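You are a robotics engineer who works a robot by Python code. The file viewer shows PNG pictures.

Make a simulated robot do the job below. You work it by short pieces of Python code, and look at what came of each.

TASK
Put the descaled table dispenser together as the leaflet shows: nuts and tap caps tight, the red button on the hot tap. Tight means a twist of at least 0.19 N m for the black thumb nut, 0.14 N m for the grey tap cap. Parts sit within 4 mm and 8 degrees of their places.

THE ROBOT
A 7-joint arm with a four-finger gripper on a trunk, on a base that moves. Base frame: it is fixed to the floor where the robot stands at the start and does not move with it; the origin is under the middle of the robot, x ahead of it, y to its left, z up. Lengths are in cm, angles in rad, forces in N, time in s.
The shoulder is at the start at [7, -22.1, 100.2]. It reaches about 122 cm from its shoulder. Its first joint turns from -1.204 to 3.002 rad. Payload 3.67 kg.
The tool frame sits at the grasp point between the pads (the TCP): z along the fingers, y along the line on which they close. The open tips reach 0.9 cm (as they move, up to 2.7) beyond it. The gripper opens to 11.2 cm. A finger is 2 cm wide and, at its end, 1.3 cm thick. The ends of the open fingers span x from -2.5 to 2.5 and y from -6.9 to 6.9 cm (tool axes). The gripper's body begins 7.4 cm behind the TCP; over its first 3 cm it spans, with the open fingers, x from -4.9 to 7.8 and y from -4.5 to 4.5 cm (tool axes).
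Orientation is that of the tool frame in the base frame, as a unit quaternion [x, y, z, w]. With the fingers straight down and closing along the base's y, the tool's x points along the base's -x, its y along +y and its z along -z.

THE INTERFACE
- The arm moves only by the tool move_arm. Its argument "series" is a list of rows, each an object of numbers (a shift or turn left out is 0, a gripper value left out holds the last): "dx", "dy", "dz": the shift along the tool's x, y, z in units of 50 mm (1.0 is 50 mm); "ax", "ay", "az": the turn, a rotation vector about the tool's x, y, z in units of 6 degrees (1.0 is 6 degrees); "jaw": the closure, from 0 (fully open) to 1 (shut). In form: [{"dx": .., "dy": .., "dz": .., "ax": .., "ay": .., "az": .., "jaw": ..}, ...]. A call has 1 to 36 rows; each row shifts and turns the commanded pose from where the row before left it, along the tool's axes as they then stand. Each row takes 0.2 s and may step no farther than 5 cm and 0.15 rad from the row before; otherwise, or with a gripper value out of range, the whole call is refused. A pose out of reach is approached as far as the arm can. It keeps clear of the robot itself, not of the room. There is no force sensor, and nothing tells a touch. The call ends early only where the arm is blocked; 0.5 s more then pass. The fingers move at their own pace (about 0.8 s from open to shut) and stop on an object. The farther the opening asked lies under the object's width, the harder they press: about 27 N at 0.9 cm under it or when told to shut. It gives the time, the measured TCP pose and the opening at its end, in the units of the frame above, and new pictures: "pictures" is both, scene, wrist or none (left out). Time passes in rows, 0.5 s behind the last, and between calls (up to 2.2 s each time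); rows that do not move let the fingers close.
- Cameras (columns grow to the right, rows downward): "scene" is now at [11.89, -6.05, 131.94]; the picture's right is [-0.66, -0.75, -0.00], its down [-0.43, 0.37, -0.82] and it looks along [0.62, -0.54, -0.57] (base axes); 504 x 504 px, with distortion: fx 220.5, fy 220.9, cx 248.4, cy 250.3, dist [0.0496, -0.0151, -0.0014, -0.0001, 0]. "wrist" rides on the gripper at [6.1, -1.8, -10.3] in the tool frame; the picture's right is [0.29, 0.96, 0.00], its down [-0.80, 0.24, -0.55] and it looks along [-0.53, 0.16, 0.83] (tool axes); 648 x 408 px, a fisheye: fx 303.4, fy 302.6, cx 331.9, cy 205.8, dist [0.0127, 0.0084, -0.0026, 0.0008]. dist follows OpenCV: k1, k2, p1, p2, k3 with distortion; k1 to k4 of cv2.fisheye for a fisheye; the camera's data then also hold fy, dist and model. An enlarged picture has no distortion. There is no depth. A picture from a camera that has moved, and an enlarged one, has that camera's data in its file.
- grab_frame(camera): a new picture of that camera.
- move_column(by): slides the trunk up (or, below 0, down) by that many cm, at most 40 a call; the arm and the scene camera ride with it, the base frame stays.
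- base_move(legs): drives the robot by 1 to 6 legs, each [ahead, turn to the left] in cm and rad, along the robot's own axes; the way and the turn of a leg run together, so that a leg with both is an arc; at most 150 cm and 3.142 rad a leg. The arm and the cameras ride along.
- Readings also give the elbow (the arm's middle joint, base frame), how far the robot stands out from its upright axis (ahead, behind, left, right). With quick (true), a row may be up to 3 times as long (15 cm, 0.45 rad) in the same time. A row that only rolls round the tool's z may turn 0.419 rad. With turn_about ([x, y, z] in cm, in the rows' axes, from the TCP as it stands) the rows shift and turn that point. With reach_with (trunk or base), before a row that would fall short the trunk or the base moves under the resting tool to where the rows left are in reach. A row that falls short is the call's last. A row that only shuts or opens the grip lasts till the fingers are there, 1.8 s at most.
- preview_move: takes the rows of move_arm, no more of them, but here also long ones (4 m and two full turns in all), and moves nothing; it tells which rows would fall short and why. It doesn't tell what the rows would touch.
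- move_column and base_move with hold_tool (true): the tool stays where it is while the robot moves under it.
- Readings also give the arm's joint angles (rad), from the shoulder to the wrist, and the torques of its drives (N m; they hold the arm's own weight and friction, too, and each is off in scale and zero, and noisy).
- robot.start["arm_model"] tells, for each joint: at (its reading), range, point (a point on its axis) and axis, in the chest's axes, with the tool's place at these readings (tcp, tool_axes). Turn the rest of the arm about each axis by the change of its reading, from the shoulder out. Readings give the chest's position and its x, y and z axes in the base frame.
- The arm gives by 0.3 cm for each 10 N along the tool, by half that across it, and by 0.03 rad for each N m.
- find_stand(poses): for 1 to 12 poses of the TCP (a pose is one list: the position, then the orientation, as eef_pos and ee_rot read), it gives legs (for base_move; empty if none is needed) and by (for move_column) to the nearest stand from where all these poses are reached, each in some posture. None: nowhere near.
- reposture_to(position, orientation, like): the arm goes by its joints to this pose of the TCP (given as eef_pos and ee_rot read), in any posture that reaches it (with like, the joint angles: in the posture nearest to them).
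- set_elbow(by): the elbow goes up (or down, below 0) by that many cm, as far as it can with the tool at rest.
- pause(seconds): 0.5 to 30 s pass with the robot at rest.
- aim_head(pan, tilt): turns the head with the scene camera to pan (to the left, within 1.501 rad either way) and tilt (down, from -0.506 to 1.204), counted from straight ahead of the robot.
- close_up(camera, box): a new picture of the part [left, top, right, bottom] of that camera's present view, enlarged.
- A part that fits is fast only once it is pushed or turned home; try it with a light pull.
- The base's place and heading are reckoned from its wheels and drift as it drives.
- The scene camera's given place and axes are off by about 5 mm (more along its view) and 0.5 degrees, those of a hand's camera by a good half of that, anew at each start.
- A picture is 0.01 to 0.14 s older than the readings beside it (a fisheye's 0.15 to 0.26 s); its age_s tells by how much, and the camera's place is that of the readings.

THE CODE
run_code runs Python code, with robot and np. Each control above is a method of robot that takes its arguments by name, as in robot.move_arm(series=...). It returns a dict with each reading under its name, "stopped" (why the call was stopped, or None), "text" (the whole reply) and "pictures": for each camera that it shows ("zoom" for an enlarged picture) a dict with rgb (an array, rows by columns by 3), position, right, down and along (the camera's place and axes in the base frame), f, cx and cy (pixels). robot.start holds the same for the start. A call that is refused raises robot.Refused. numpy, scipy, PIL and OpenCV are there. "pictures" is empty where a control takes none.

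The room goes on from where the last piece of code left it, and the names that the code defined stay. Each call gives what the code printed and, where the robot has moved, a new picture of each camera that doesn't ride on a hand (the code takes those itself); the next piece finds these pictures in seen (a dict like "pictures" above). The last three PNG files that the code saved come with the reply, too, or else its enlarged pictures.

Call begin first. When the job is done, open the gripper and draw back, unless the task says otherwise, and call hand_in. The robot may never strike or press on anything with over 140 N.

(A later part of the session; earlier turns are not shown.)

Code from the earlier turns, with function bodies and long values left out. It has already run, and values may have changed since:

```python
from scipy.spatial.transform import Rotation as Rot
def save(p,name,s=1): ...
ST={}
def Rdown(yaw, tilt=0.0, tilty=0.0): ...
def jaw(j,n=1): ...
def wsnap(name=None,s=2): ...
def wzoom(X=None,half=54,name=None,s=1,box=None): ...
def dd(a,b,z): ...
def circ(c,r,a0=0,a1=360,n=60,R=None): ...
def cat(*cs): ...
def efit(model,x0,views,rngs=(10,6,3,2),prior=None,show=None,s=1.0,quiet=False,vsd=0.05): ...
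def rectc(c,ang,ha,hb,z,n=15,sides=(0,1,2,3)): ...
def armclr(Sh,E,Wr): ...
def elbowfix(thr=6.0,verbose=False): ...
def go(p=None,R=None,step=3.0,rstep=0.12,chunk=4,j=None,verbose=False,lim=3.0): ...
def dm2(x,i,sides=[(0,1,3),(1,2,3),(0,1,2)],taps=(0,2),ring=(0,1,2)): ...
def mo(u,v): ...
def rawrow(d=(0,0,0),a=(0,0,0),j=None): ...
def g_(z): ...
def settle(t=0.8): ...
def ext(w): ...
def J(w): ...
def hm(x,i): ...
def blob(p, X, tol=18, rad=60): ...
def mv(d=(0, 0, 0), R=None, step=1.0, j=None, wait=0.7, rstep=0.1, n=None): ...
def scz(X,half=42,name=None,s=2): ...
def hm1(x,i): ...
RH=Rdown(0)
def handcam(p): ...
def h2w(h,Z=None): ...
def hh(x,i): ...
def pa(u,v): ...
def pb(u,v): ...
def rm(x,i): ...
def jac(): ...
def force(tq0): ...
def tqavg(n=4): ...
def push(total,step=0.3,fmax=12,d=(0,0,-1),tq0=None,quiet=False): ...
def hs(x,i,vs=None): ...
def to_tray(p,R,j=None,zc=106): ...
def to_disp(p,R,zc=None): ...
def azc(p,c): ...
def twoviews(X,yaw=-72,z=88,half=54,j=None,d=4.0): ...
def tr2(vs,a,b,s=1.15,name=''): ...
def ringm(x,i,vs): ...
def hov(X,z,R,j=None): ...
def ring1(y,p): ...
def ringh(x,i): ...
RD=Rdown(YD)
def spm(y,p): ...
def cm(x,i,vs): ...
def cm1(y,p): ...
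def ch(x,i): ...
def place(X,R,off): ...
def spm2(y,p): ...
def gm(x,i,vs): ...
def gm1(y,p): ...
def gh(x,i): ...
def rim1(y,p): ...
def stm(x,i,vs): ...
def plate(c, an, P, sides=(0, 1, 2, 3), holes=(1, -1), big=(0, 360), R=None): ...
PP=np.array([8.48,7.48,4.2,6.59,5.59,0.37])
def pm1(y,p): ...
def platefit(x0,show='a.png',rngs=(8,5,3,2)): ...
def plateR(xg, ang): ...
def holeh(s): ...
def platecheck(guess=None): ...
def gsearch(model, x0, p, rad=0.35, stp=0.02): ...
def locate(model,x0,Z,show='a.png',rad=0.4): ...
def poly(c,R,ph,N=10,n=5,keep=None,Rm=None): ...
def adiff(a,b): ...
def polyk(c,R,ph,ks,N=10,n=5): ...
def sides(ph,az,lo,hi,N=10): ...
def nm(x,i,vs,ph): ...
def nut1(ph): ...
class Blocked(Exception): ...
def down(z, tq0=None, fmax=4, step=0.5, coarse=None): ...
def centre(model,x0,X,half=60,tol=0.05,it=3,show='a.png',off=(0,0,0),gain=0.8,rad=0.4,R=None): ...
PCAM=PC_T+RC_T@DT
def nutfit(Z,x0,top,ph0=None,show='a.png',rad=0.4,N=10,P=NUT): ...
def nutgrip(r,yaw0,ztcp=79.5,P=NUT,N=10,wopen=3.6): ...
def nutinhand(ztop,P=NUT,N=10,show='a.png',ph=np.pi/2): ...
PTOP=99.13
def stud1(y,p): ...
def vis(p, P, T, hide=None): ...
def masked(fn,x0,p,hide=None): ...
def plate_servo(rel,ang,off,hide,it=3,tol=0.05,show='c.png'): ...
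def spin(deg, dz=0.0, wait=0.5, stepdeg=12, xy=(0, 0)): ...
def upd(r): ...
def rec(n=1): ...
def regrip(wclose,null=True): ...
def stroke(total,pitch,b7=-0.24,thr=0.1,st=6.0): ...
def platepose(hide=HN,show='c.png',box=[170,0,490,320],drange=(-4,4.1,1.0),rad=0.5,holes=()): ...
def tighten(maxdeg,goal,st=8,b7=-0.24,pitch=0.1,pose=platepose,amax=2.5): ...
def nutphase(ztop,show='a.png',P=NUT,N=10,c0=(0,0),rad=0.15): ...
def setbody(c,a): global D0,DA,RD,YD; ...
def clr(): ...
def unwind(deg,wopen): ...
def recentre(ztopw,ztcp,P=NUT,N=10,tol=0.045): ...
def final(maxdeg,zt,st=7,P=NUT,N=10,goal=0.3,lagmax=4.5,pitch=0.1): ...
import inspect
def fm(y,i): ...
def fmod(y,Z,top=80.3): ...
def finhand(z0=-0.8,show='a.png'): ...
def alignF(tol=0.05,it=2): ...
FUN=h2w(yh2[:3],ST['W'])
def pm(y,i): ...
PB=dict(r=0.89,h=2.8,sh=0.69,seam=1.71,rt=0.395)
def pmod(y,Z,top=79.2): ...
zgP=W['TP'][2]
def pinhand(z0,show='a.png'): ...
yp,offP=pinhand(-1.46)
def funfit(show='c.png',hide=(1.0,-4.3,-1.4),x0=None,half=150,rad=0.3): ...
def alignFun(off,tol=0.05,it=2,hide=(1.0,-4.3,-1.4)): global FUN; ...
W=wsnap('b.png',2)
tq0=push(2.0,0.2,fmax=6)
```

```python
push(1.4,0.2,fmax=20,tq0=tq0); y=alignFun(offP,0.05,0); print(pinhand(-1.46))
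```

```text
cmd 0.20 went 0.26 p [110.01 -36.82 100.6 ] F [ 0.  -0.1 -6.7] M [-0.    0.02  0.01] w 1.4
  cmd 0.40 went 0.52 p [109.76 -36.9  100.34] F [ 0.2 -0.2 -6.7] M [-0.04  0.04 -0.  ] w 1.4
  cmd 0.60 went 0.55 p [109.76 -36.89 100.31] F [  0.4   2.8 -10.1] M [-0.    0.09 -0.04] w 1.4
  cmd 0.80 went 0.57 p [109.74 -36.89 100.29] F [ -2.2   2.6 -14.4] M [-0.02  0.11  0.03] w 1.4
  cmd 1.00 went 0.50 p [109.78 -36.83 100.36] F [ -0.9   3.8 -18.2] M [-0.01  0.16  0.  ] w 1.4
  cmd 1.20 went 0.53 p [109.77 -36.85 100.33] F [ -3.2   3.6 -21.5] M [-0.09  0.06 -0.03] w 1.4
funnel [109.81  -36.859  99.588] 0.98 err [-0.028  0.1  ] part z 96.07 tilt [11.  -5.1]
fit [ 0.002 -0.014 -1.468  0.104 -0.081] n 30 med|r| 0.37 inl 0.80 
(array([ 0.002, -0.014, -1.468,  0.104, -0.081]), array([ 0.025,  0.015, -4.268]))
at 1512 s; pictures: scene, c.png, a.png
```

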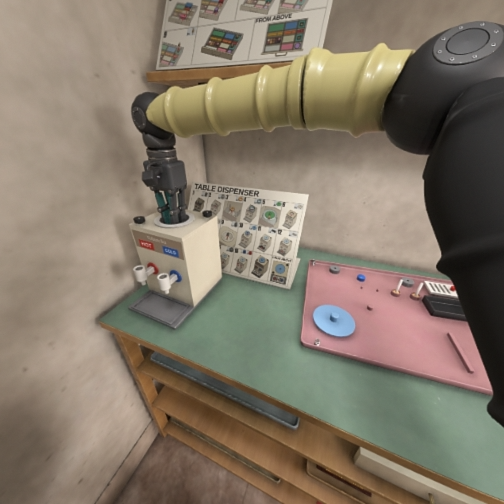

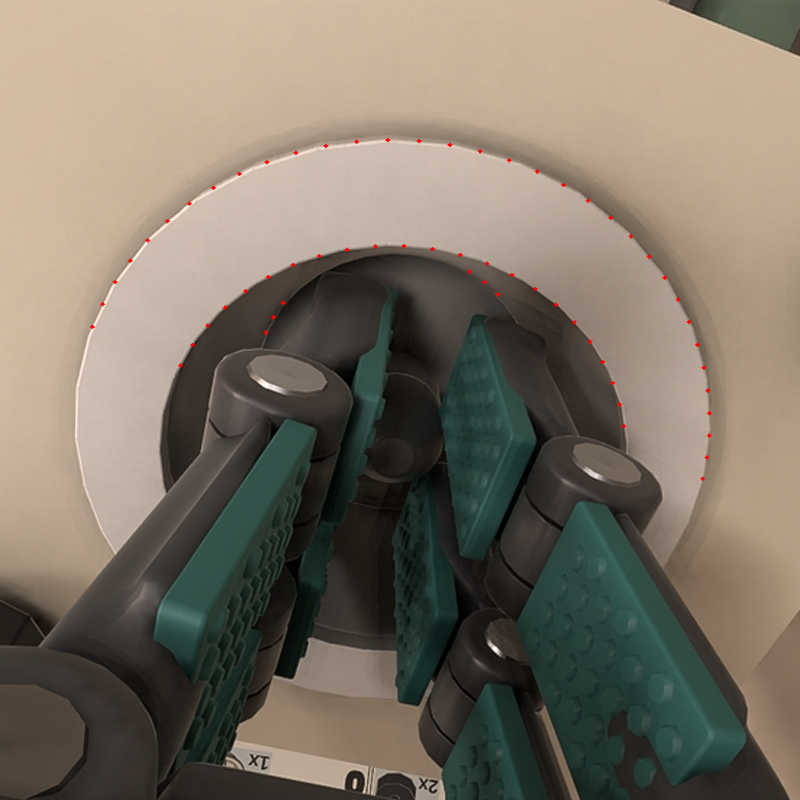

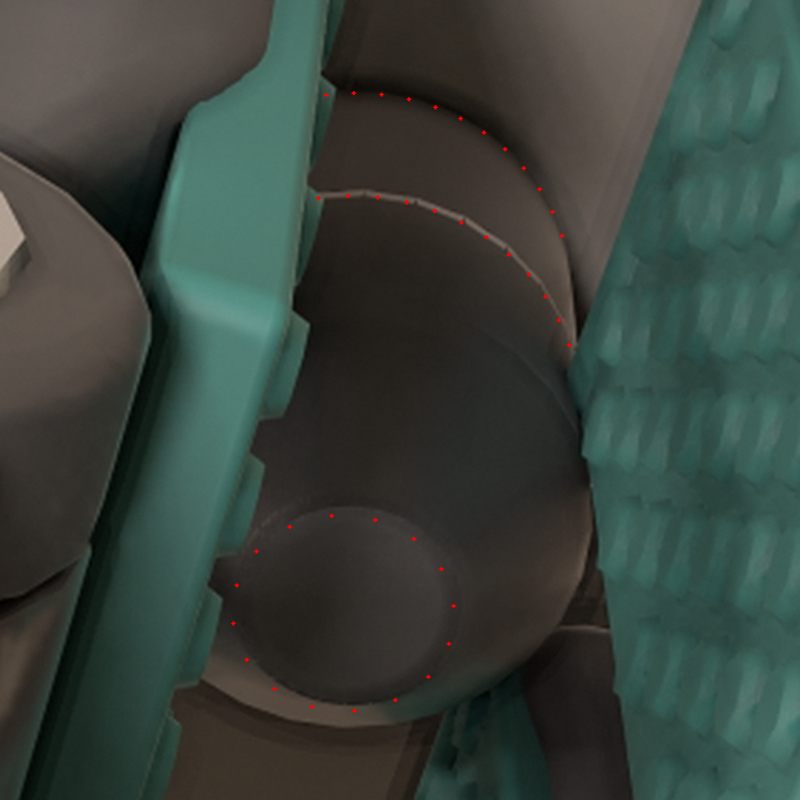

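```python
mv([0,0,0.75],step=0.25); print(force(tq0)[:3],ST['p']); jaw(J(2.05)); settle(0.6); print(ST['w'],force(tq0)[:3],ST['p'])
mv([0,0,1.0],step=0.3); print(force(tq0)[:3]); mv([0,0,3],step=0.7); jaw(J(8)); settle(0.6)
y,sc=funfit(hide=None); Z=wzoom(y-[0,0,2.0],45); print(y)
r=efit(lambda q,i:pmod(q,Z,q[2]),[y[0],y[1],y[2]-3.54+2.8],[Z],(6,4,3,2),show='a.png'); print('probe top - funnel top',r-y)
FUN=y
to_tray(np.array([67.1,-49.0,92]),Rdown(-72),j=J(8))
LX=np.array([67.1,-49.0,77.5]); vs=twoviews(LX,z=88,half=110,d=5,j=0)
save(np.hstack([v['rgb'] for v in vs]),'c.png',1.15); Zs=scz(LX,28,'b.png',2)
```

```text
[-1.497  2.009 -6.141] [109.79 -36.87 100.33]
2.0 [ 1.445  2.009 -2.418] [109.81 -36.93 100.17]
[ 0.28  -0.024 -0.16 ]
[109.78  -36.804  99.637]
fit [109.824 -36.867  98.792] n 54 med|r| 0.58 inl 0.80 
probe top - funnel top [ 0.045 -0.063 -0.845]
at 1530 s; pictures: scene, a.png, c.png, b.png
```

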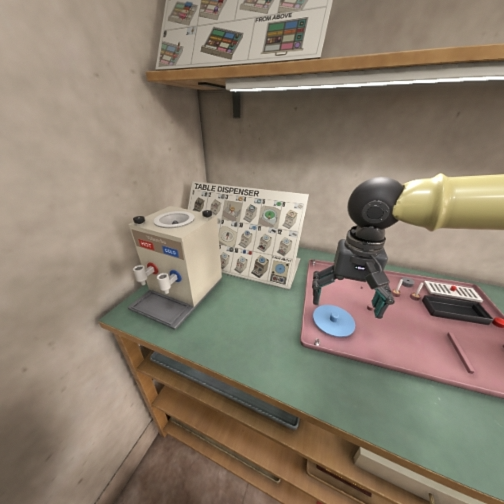

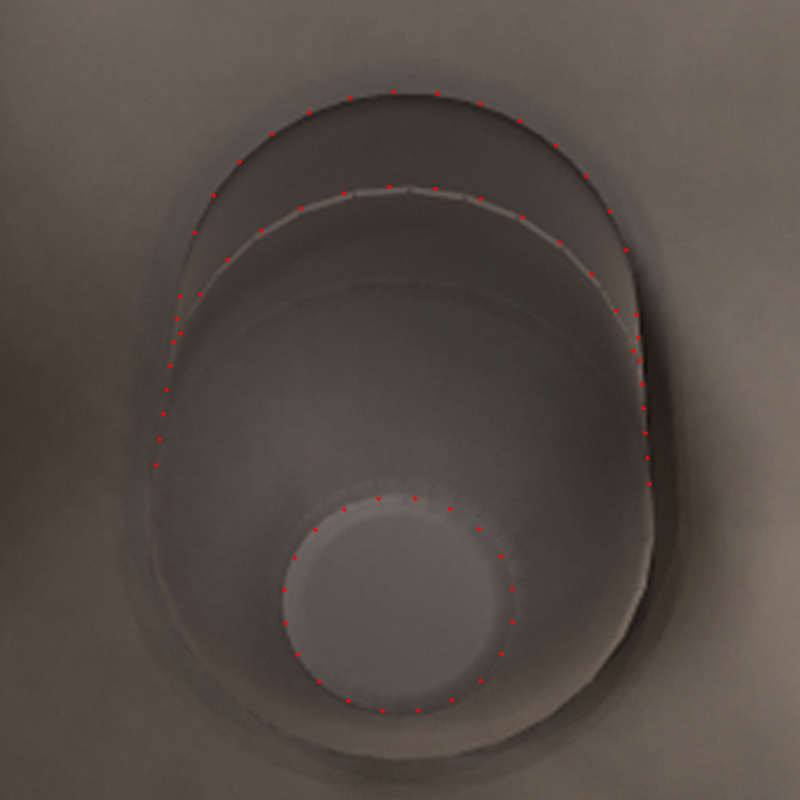

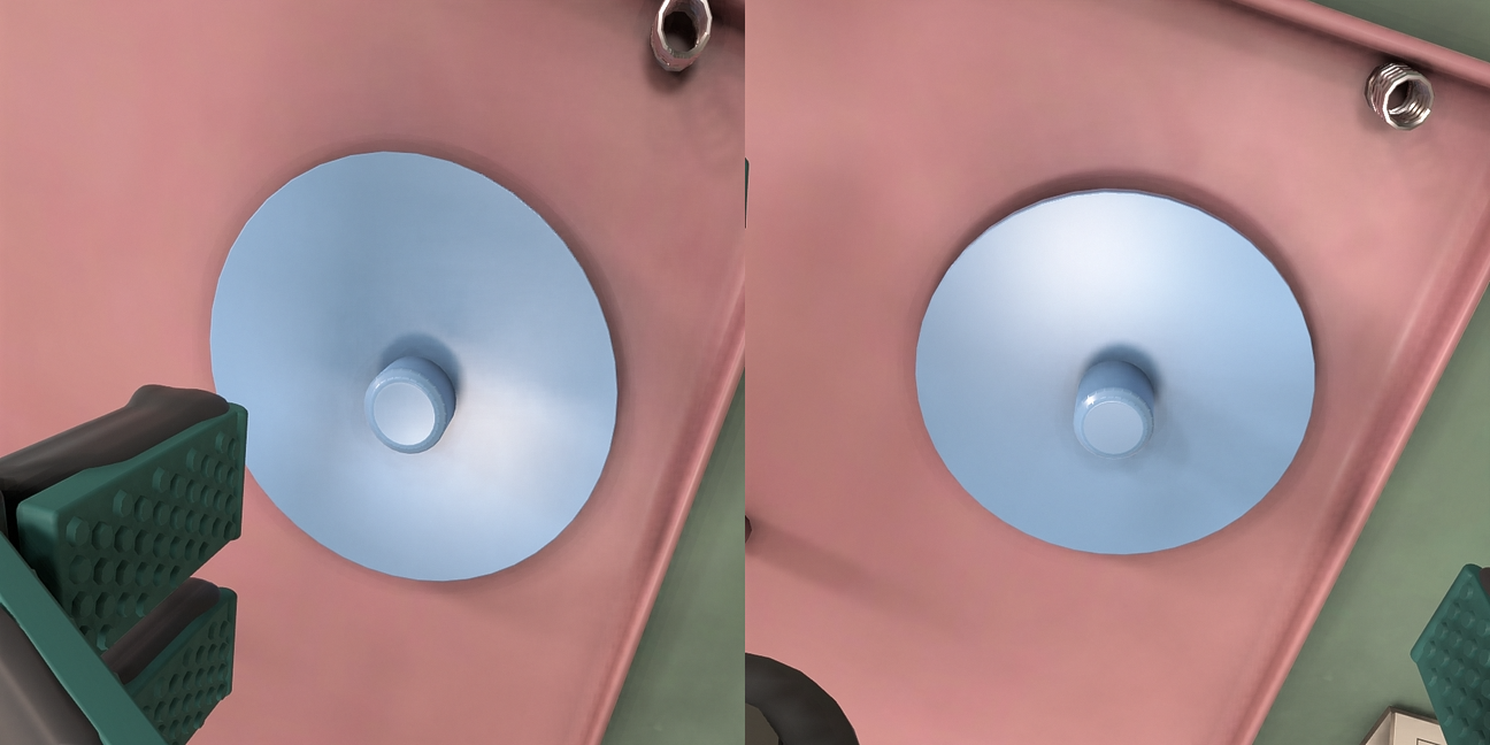

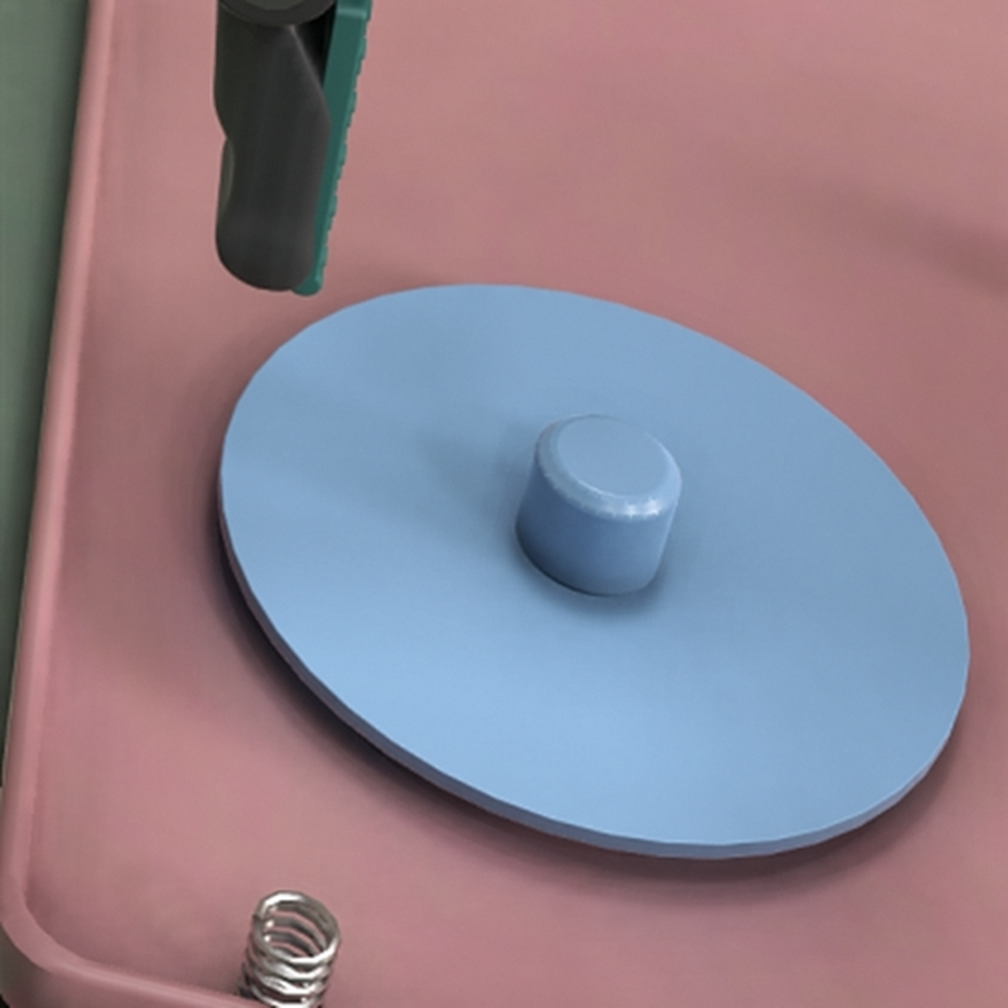

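```python
kt=tr2(vs,(403,412),(1113,428),name='knob top'); sp1=tr2(vs,(687,20),(1406,102),name='spring top')
def lm(y,i):
    Z=vs[i]; az=azc(Z,y[:2]); c=list(y[:2])
    return cat(circ([*c,y[2]],y[3],az+60,az+300,50),circ([*c,y[4]],y[5],n=20),circ([*c,y[2]],y[6],az-70,az+70,14),circ([*c,y[2]-0.3],y[3],az-40,az+40,14))
yL=efit(lm,[kt[0],kt[1],77.3,5.1,kt[2],0.72,1.0],vs,(20,12,6,3,2),show='a.png')
```

```text
knob top [ 66.819 -49.062  79.322] [0.006 0.006]
spring top [ 67.811 -39.649  78.365] [0.045 0.045]
fit [ 66.845 -49.123  77.423   5.123  79.172   0.724   0.989] n 187 med|r| 0.17 inl 0.96 vshift 0.011
at 1530 s; pictures: a.png
```

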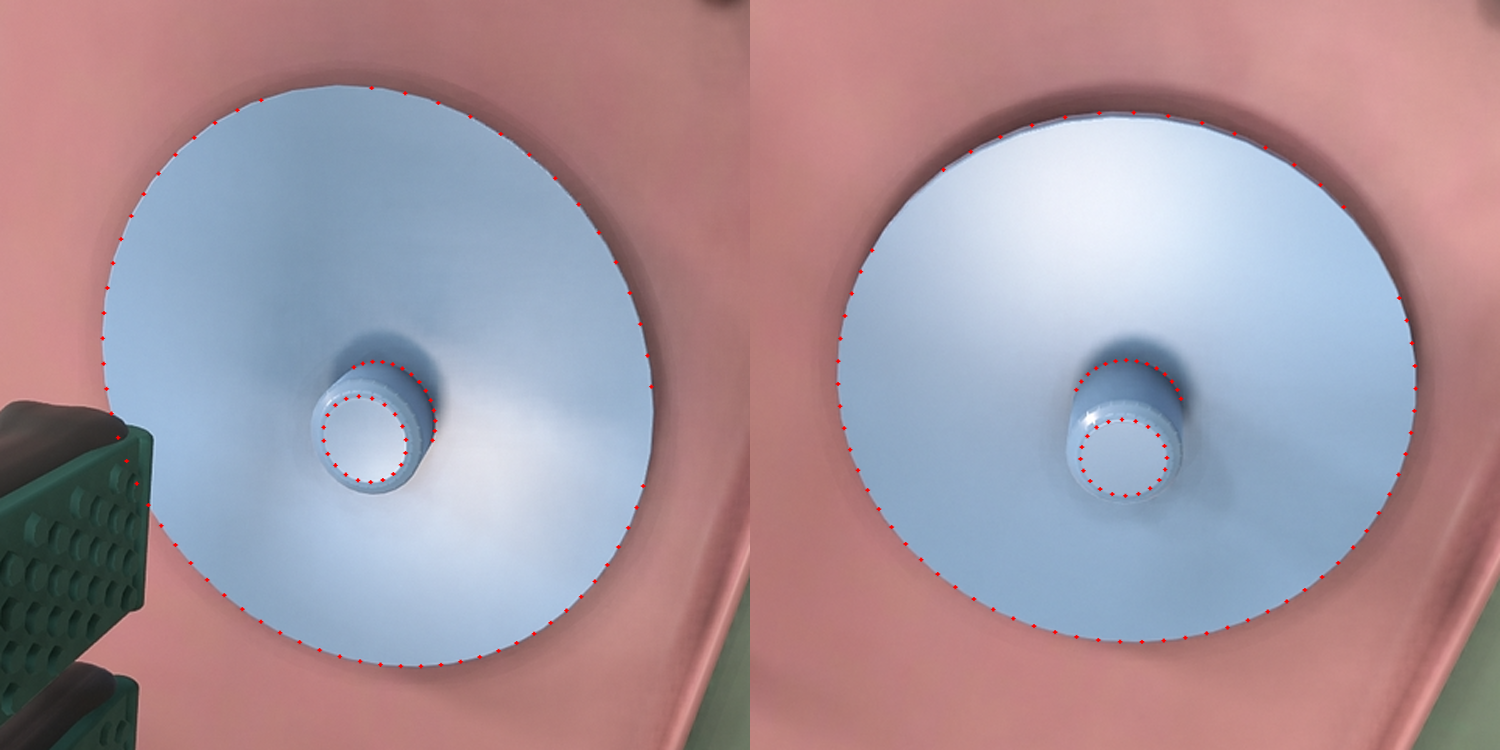

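```python
def lfull(c,az):
    c=np.array(c,float)
    return cat(circ(c,5.123,az+60,az+300,50),circ(c-[0,0,0.3],5.123,az-50,az+50,24))
def lmod(y,Z,top=77.42):
    az=azc(Z,y[:2]); c=[y[0],y[1],top]; P,T=lfull(c,az); ok=vis(Z,P,T)
    return cat((P[ok],T[ok]),circ([y[0],y[1],top+1.75],0.724,n=20))
go([*yL[:2],83],Rdown(-80),j=J(3.6)); settle()
x=centre(lmod,yL[:2],[*yL[:2],77.4],half=130,tol=0.07,it=2)
tq0=down(80.5,step=0.5,fmax=3)
x=centre(lmod,x,[*x,77.4],half=140,tol=0.12,it=1)
jaw(J(2.2)); settle(0.5); jaw(J(1.7)); jaw(1); settle(0.7); W=wsnap(); zgL=W['TP'][2]; print(ST['w'],force(tq0)[:3],zgL)
mv([0,0,3],step=0.7)
def lidhand(z0,show='a.png'):
    W=wsnap(); Z=wzoom(h2w([0,0,z0]),140); Hc=handcam(Z); az=azc(Hc,[0,0])
    A0,T0=lfull([0,0,0],az); ok=vis(Z,np.array([h2w(a+[0,0,z0],Z) for a in A0]),T0); A,T=cat((A0[ok],T0[ok]),circ([0,0,1.75],0.724,az-180,az,12))
    def m(y,i):
        R=Rot.from_rotvec([y[3]/10,y[4]/10,0]).as_matrix()
        return A@R.T+y[:3],T@R.T
    return efit(m,[0,0,z0,0,0],[Hc],(6,4,3,2),prior=[1,1,.1,.3,.3],show=show)
yl=lidhand(77.42-zgL,'b.png')
```

```text
Traceback (most recent call last):
  File "code75", line 17, in centre
    x=locate(model,x,Z,show,rad)
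  File "code71", line 16, in locate
    x=efit(lambda y,i:model(y,Z),x,[Z],(4,3,2),show=show,quiet=True); ST['sc']=sc
  File "code26", line 28, in efit
    so=least_squares(f,x,x_scale=0.05,max_nfev=30); x=so.x
  File "code26", line 25, in f
    r=np.concatenate([((projN(vw(x,i),model(x[:n],i)[0])-E[i][0])*E[i][1]).sum(1)[E[i][2]] for i in range(nv)])
                        ~~~~~~~~~~~~~~~~~~~~~~~~~~~~~~~~^~~~~~~~
ValueError: operands could not be broadcast together with shapes (64,2) (63,2)
at 1532 s; pictures: scene, 3060_zoom.png
```

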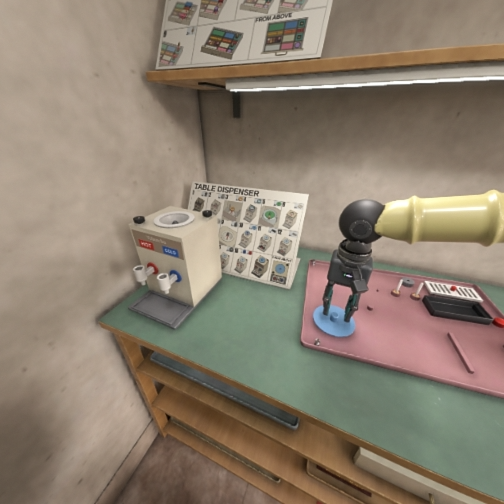

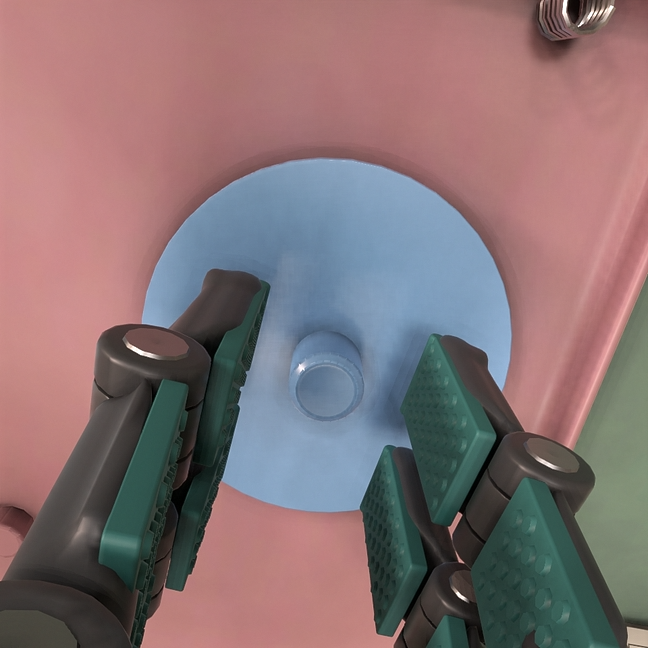

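```python
def cached(full,key):
    def m(y,Z):
        P,T=full(y,Z)
        if key not in Z: Z[key]=vis(Z,P,T)
        return P[Z[key]],T[Z[key]]
    return m
lmod=cached(lambda y,Z:cat(lfull([y[0],y[1],77.42],azc(Z,yL[:2])),circ([y[0],y[1],79.17],0.724,n=20)),'lm')
x=centre(lmod,yL[:2],[*yL[:2],77.4],half=130,tol=0.07,it=2)
tq0=down(80.5,step=0.5,fmax=3)
x=centre(lmod,x,[*x,77.4],half=140,tol=0.12,it=1)
jaw(J(2.2)); settle(0.5); jaw(J(1.7)); jaw(1); settle(0.7); W=wsnap(); zgL=W['TP'][2]; print(ST['w'],force(tq0)[:3],zgL)
mv([0,0,3],step=0.7)
def lidhand(z0,show='a.png'):
    W=wsnap(); Z=wzoom(h2w([0,0,z0]),140); Hc=handcam(Z); az=azc(Hc,[0,0])
    A0,T0=lfull([0,0,0],az); ok=vis(Z,np.array([h2w(a+[0,0,z0],Z) for a in A0]),T0); A,T=cat((A0[ok],T0[ok]),circ([0,0,1.75],0.724,az-180,az,12))
    def m(y,i):
        R=Rot.from_rotvec([y[3]/10,y[4]/10,0]).as_matrix()
        return A@R.T+y[:3],T@R.T
    return efit(m,[0,0,z0,0,0],[Hc],(6,4,3,2),prior=[1,1,.1,.3,.3],show=show)
yl=lidhand(77.42-zgL,'b.png')
```

```text
at [ 66.861 -49.158] score 0.95 err [ 0.183 -0.065] TP [ 66.678 -49.093  83.226] tilt [-2.2  1.1]
   at [ 66.94  -49.287] score 0.96 err [-0.009 -0.028] TP [ 66.948 -49.259  83.183] tilt [-2.1  1.5]
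   at [ 66.85  -49.136] score 0.91 err [-0.128  0.009] TP [ 66.977 -49.146  80.438] tilt [-2.3  1.5]
   at [ 66.952 -49.178] score 0.88 err [-0.04  -0.041] TP [ 66.992 -49.137  80.491] tilt [-2.3  1.9]
1.65 [-0.754  0.716  0.246] 80.49780215586529
fit [-0.078 -0.019 -3.003 -0.235 -0.044] n 47 med|r| 0.30 inl 0.89
at 1545 s; pictures: scene, a.png, b.png
```

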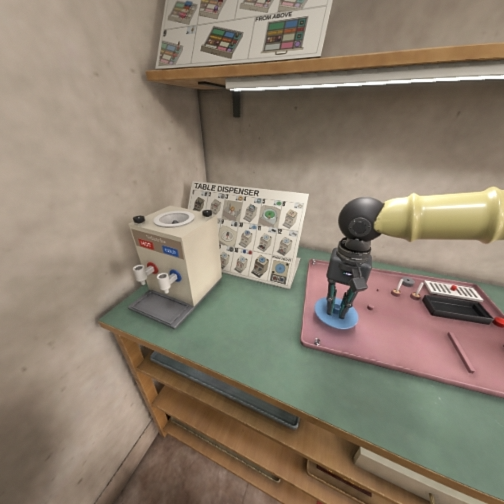

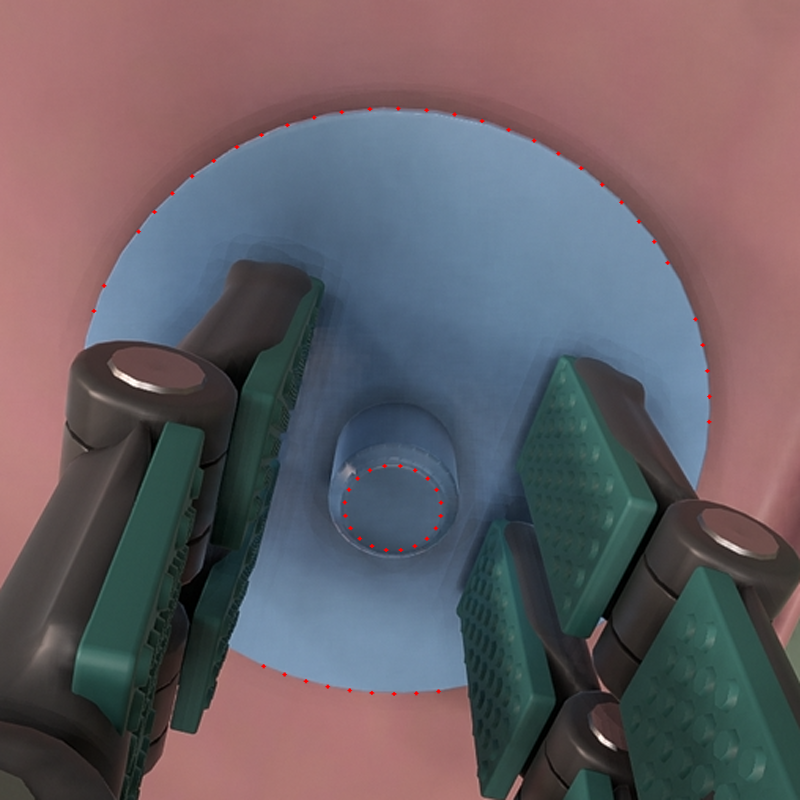

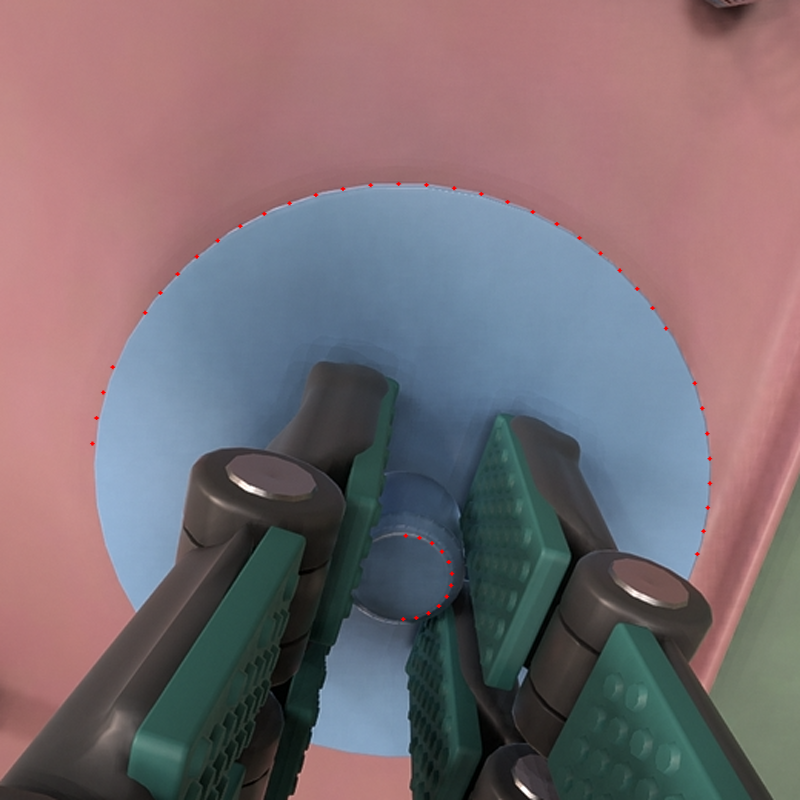

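```python
go([*ST['p'][:2],90]); to_disp(dd(0,-3,109),RD,zc=108); settle()
yl=lidhand(77.42-zgL,'b.png')
HL=(5.3,-3.4,-3.0)
y,sc=funfit(hide=HL,half=130,show='a.png'); print(y,sc)
def platepose2(hide,show='c.png',box=[120,0,560,400],drange=(-1,1.1,1.0),rad=0.3):
    W=wsnap(); Zp=wzoom(box=box); c0=np.array(ST['pc']); a0=ST['pa']; best=None
    full=lambda y,a:rectc(y,a,PP['ha'] if isinstance(PP,dict) else PP[0],PP['hb'] if isinstance(PP,dict) else PP[1],PTOP,25)
    P,T=full(c0,a0); ok=vis(Zp,P,T,hide)
    for s in(1,-1):
        n=dd(6.59*s,5.59*s,100.2); c=Zp['position']; t=(100.2-c[2])/(P[:,2]-c[2]); Q=c+(P-c)*t[:,None]; ok&=np.hypot(*(Q-n)[:,:2].T)>1.8
    def fn(y,a): P,T=full(y,a); return P[ok],T[ok]
    for d in np.arange(*drange):
        a=a0+np.radians(d); c,sc=gsearch(lambda y:fn(y,a),c0,Zp,rad,0.03)
        if best is None or sc>best[0]: best=(sc,c,a)
    y=efit(lambda y,i:fn(y,y[2]/10),[*best[1],best[2]*10],[Zp],(4,3,2),show=show,quiet=True)
    ST['pc']=y[:2]; ST['pa']=y[2]/10; ST['Z']=Zp
    return y[:2],np.degrees(y[2]/10),best[0]
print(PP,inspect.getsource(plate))
```

```text
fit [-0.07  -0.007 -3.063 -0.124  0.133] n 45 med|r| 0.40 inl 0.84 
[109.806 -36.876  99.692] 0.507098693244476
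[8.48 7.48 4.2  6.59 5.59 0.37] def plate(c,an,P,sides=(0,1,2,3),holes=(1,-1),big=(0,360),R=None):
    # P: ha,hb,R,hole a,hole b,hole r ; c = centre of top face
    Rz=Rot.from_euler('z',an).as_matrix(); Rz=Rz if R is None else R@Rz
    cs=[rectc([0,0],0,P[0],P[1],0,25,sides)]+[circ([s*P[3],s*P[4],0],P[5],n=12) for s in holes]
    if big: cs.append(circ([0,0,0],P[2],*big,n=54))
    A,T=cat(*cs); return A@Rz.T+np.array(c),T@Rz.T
at 1553 s; pictures: scene, b.png, a.png
```

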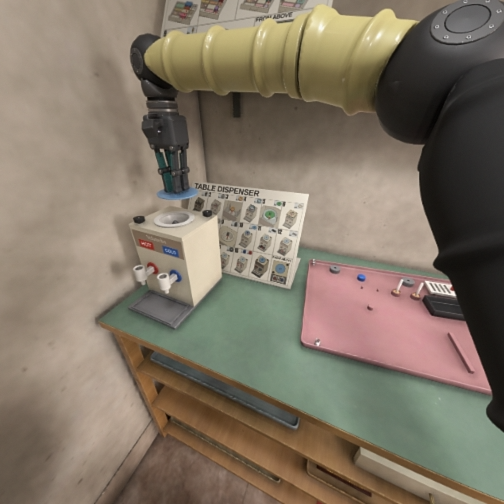

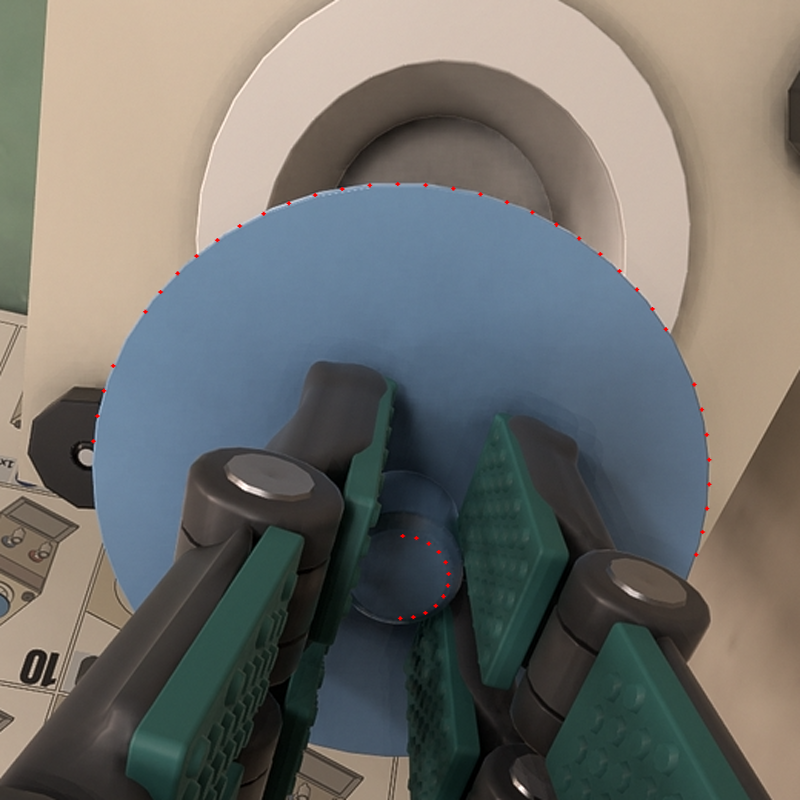

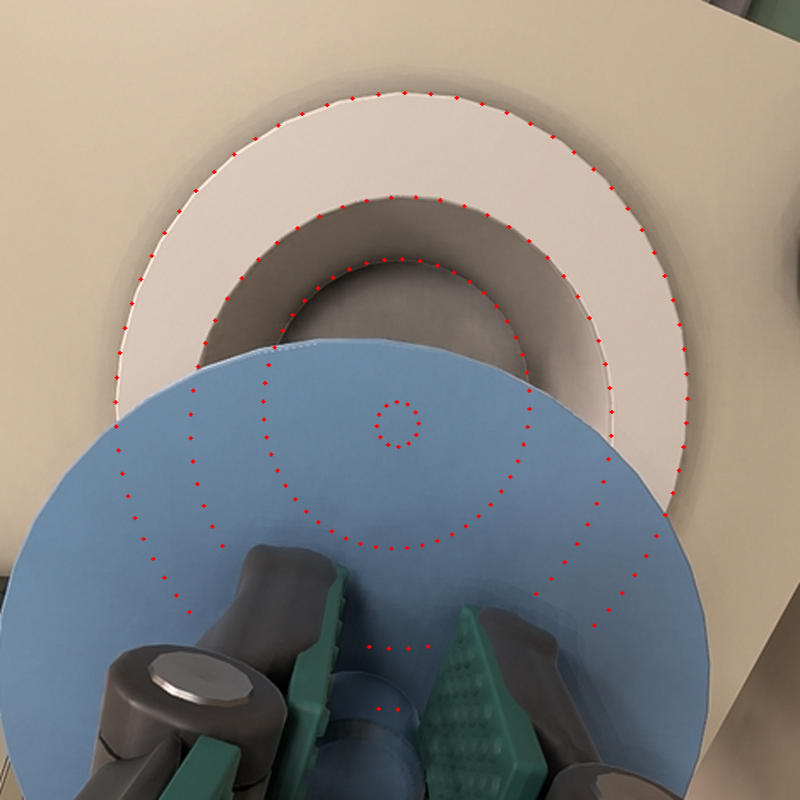

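```python
_vis=vis if '_vis' not in globals() else _vis
def vis(p,P,T,hide=None):
    ok=_vis(p,P,T,None)
    if hide is not None:
        Ph=(P-p['TP'])@p['TR']@RH; c=RH@PCAM
        for z in np.linspace(hide[1],hide[2],6):
            t=(z-c[2])/(Ph[:,2]-c[2]); Q=c+(Ph-c)*t[:,None]; ok&=~((Ph[:,2]<z)&(np.hypot(Q[:,0],Q[:,1])<hide[0]))
    return ok
y,sc=funfit(hide=HL,half=130,show=None); c,a,s2=platepose2(HL); print(y,sc,c,a,s2); relF=y[:2]-c; print('funnel-plate',relF)
offL=np.array([-0.04,-0.015,-3.8])
def alignP(off,rel,hide,tol=0.05,it=2):
    for k in range(it+1):
        c,a,sc=platepose2(hide); Z=ST['Z']; hp=h2w(off,Z); e=c+rel-hp[:2]; print('plate',c,'%.2f %.2f'%(a,sc),'err',e,'part z %.2f'%hp[2],'tilt',(Z['TR'][:2,2]*1000).round(1))
        if np.linalg.norm(e)<tol or k==it: break
        mv(np.r_[0.8*e,0])
    return e
go(np.r_[y[:2],106.5]); settle(); alignP(offL,relF,HL,0.1,1); down(104.2,step=0.6); alignP(offL,relF,HL,0.05,2); W=wsnap('b.png',2)
```

```text
[109.806 -36.875  99.686] 0.9627135416967386 [109.824 -37.018] 9.468697032340769 0.9662143793334291
funnel-plate [-0.017  0.143]
plate [109.797 -36.999] 9.54 0.95 err [ 0.085 -0.022] part z 102.85 tilt [ 1.1 -1.5]
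plate [109.853 -36.924] 9.56 0.96 err [0.134 0.025] part z 100.30 tilt [ 0.9 -0.2]
plate [109.913 -36.966] 9.58 0.95 err [0.001 0.074] part z 100.24 tilt [ 0.2 -2.1]
plate [109.86  -36.911] 9.56 0.95 err [-0.005 -0.039] part z 100.16 tilt [ 1.2 -1.2]
at 1562 s; pictures: scene, c.png, b.png
```

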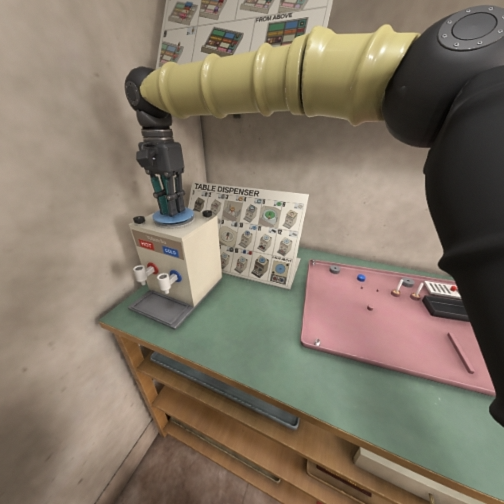

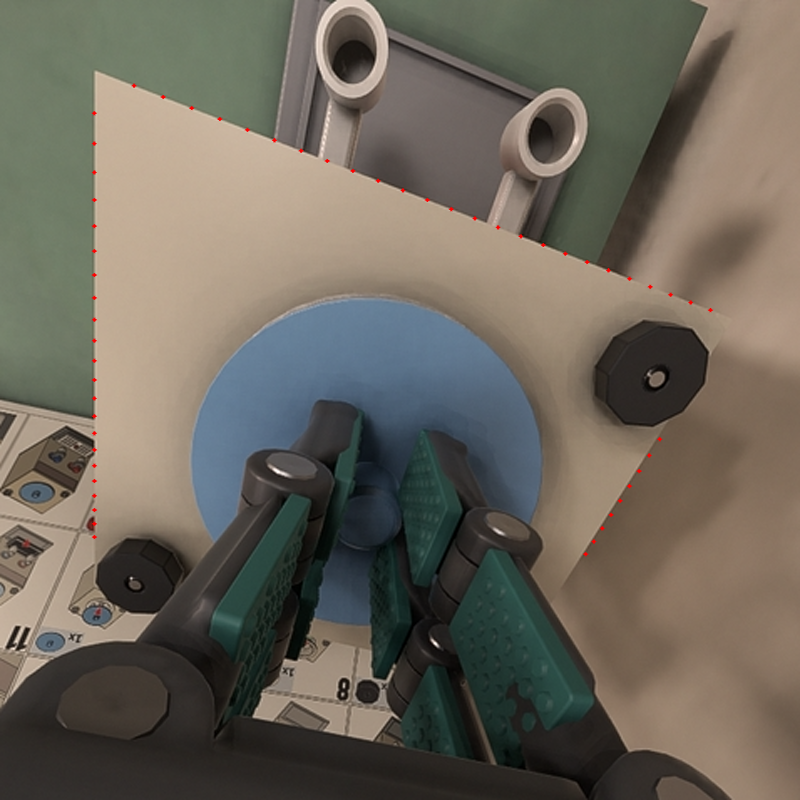

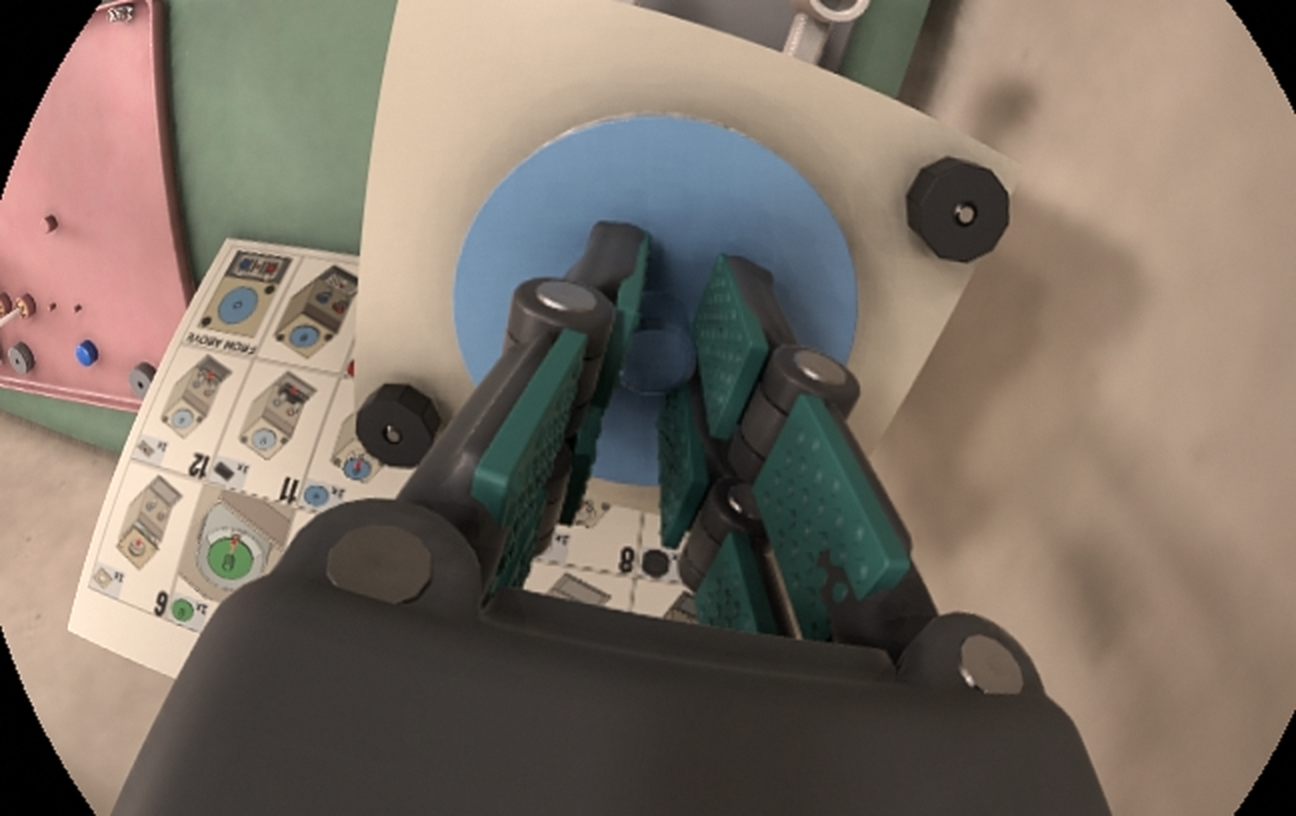

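```python
tq0=push(2.2,0.2,fmax=18); alignP(offL,relF,HL,0.05,0); yl=lidhand(77.42-zgL,'b.png'); print(h2w(yl[:3],ST['W']))
```

```text
cmd 0.20 went 0.08 p [109.79 -36.71 103.89] F [ 0.  -0.3  0.1] M [0.06 0.01 0.06] w 1.65
  cmd 0.40 went 0.47 p [109.76 -36.73 103.5 ] F [ 0.2 -0.  -0.2] M [0.01 0.05 0.01] w 1.65
  cmd 0.60 went 0.59 p [109.76 -36.65 103.38] F [-0.1  0.   0.2] M [-0.    0.   -0.01] w 1.65
  cmd 0.80 went 0.77 p [109.72 -36.8  103.2 ] F [-0.1  0.   0.1] M [-0.01 -0.    0.03] w 1.65
  cmd 1.00 went 0.85 p [109.83 -36.69 103.12] F [ 0.2  0.2 -0.4] M [-0.04  0.07  0.01] w 1.65
  cmd 1.20 went 0.86 p [109.76 -36.62 103.11] F [-0.1  0.3 -2.8] M [-0.06  0.04  0.02] w 1.65
  cmd 1.40 went 0.86 p [109.75 -36.62 103.11] F [-0.9  0.3 -7.2] M [-0.05 -0.1  -0.01] w 1.65
  cmd 1.60 went 0.87 p [109.75 -36.62 103.1 ] F [ -1.3   0.5 -11.4] M [-0.06 -0.06 -0.02] w 1.65
  cmd 1.80 went 0.87 p [109.74 -36.62 103.1 ] F [ -1.7   0.6 -15.3] M [-0.08 -0.06 -0.02] w 1.65
  cmd 2.00 went 0.87 p [109.73 -36.61 103.1 ] F [ -2.    0.9 -19. ] M [-0.05 -0.   -0.02] w 1.65
plate [109.842 -36.964] 9.52 0.95 err [ 0.123 -0.127] part z 99.29 tilt [ 3.  -2.5]
fit [-0.071 -0.026 -3.085 -0.153  0.046] n 46 med|r| 0.16 inl 0.87 
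[109.684 -36.662 100.004]
at 1572 s; pictures: scene, c.png, b.png
```

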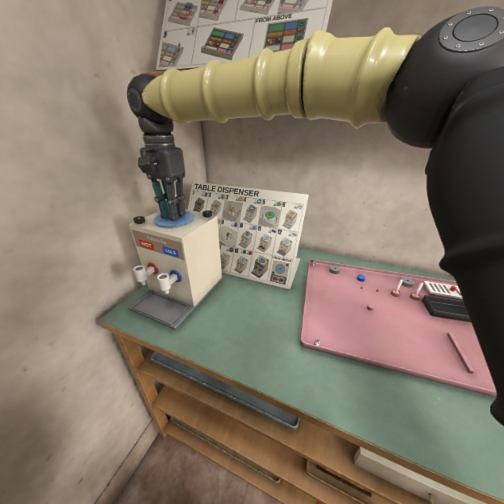

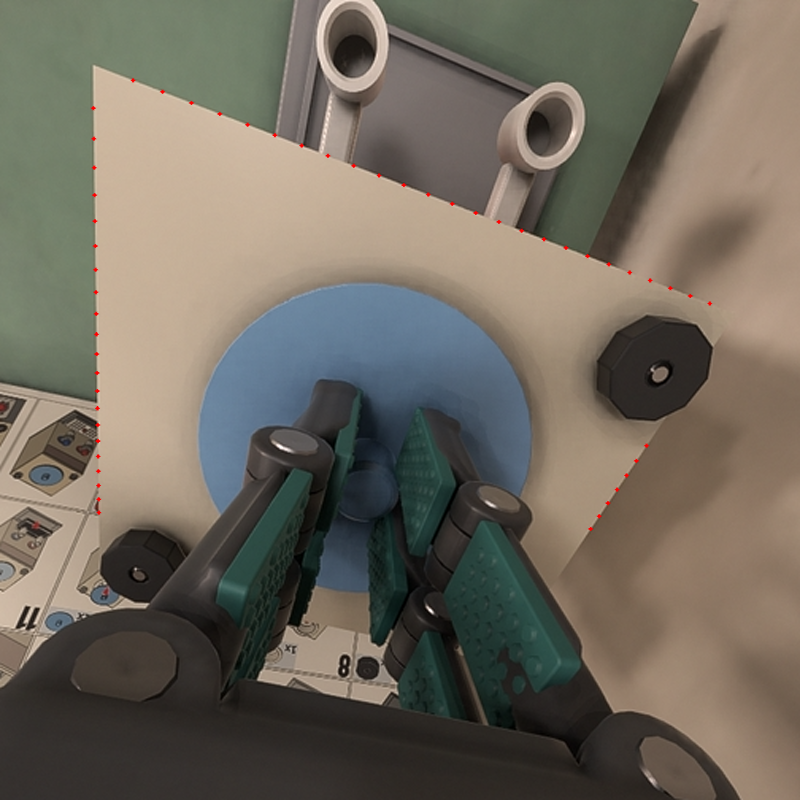

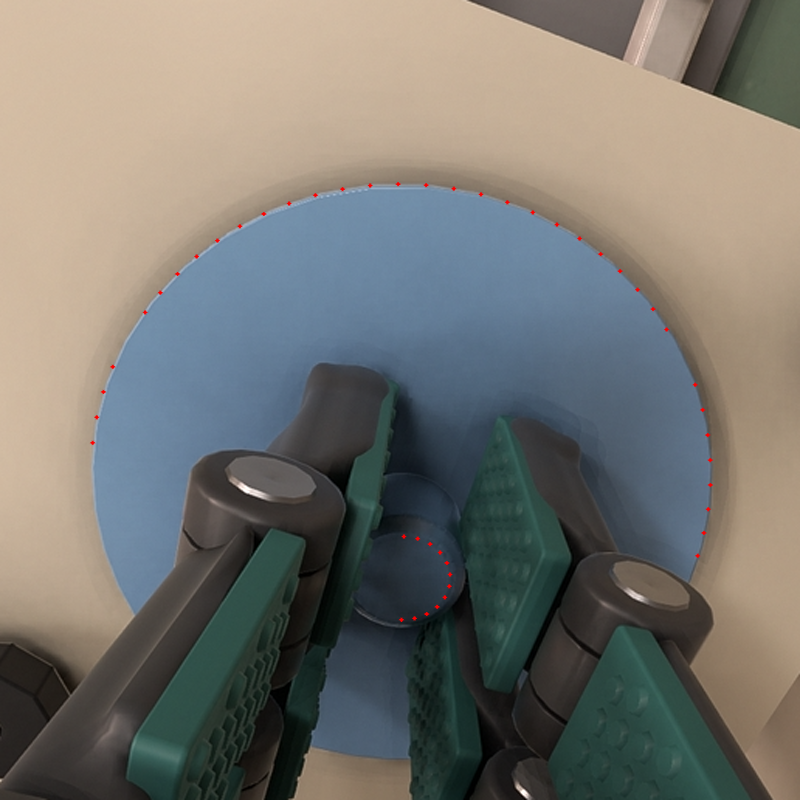

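```python
mv([0,0,1.3],step=0.3); print(force(tq0)[:3],ST['p']); e=alignP(offL,np.array([0,0.06]),HL,0.05,3); print(force(tq0)[:3])
push(1.0,0.15,fmax=5,tq0=tq0); e=alignP(offL,np.array([0,0.06]),HL,0.05,0)
```

```text
[-0.327 -0.455 -0.459] [109.75 -36.73 103.35]
plate [109.896 -36.914] 9.48 0.93 err [ 0.15  -0.145] part z 99.61 tilt [ 1.7 -1.9]
plate [109.913 -36.961] 9.47 0.95 err [ 0.059 -0.007] part z 99.60 tilt [ 2.3 -1.9]
plate [109.906 -36.939] 9.48 0.94 err [-0.016 -0.043] part z 99.54 tilt [ 2.1 -1.7]
[-0.302 -0.095  0.169]
  cmd 0.14 went 0.03 p [109.95 -36.93 103.29] F [-0.1  0.2  0.2] M [-0.03 -0.    0.01] w 1.65
  cmd 0.29 went 0.25 p [109.94 -36.93 103.07] F [0.2 0.3 0.3] M [-0.09  0.04  0.01] w 1.65
  cmd 0.43 went 0.40 p [109.84 -36.87 102.92] F [-0.  -0.1 -2.8] M [-0.05  0.07 -0.  ] w 1.65
  cmd 0.57 went 0.40 p [109.84 -36.87 102.92] F [-0.5 -0.2 -5. ] M [-0.03  0.06  0.01] w 1.65
plate [109.82  -36.942] 9.56 0.96 err [ 0.014 -0.03 ] part z 99.21 tilt [ 2.8 -2.9]
at 1580 s; pictures: scene, c.png
```

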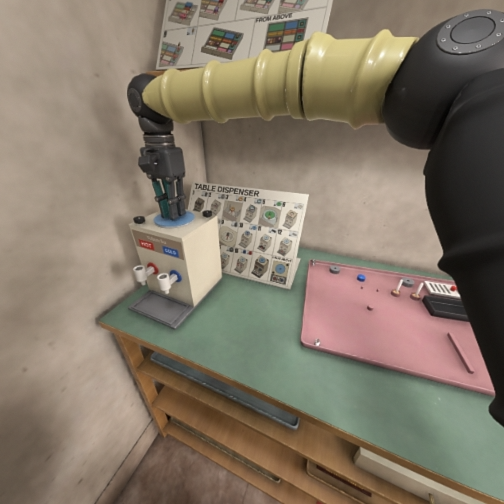

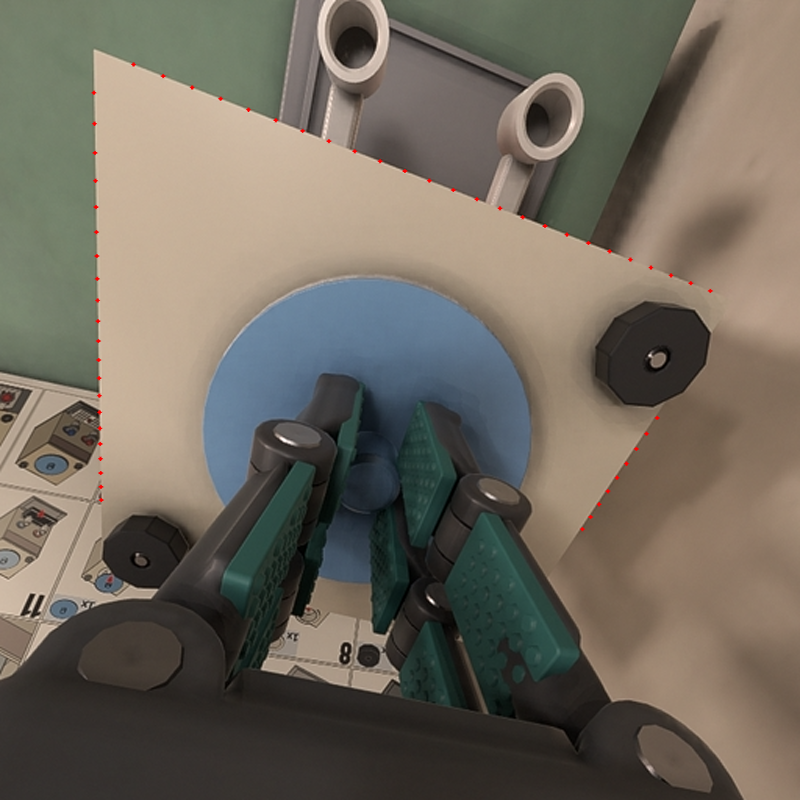

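```python
push(0.8,0.2,fmax=20,tq0=tq0); mv([0,0,0.95],step=0.3); print(force(tq0)[:3]); jaw(J(2.6)); settle(0.6); jaw(J(3.6)); mv([0,0,4],step=0.8); jaw(J(9)); settle(0.6)
yl=lidhand(99.95-ST['p'][2],'b.png'); print('lid',h2w(yl[:3],ST['W'])); c,a,s2=platepose2((5.3,99.6-ST['p'][2],99.95-ST['p'][2]),show=None); print(c,a,s2); setbody(c,a)
go(dd(-8,14,108)); upd(robot.aim_head(pan=0.55,tilt=0.45)); Zs=scz(dd(0,0,100),42,'a.png',2)
```

```text
cmd 0.20 went 0.00 p [109.84 -36.87 102.92] F [-1.   0.3 -9.1] M [-0.03  0.03 -0.03] w 1.65
  cmd 0.40 went 0.00 p [109.83 -36.87 102.92] F [ -1.5   0.6 -13. ] M [-0.05  0.04 -0.  ] w 1.65
  cmd 0.60 went 0.00 p [109.83 -36.86 102.92] F [  0.5   1.9 -17.1] M [-0.04 -0.01 -0.02] w 1.65
  cmd 0.80 went 0.01 p [109.81 -36.85 102.91] F [ -3.8   3.3 -20.9] M [-0.08  0.08  0.01] w 1.65
[-0.99   0.201 -3.014]
fit [-0.307 -0.051 -7.025  0.022  0.095] n 85 med|r| 0.17 inl 0.94 
lid [109.848 -36.716 100.   ]
[109.852 -36.927] 9.57376438192959 0.8342364555654639
at 1596 s; pictures: scene, b.png, a.png
```

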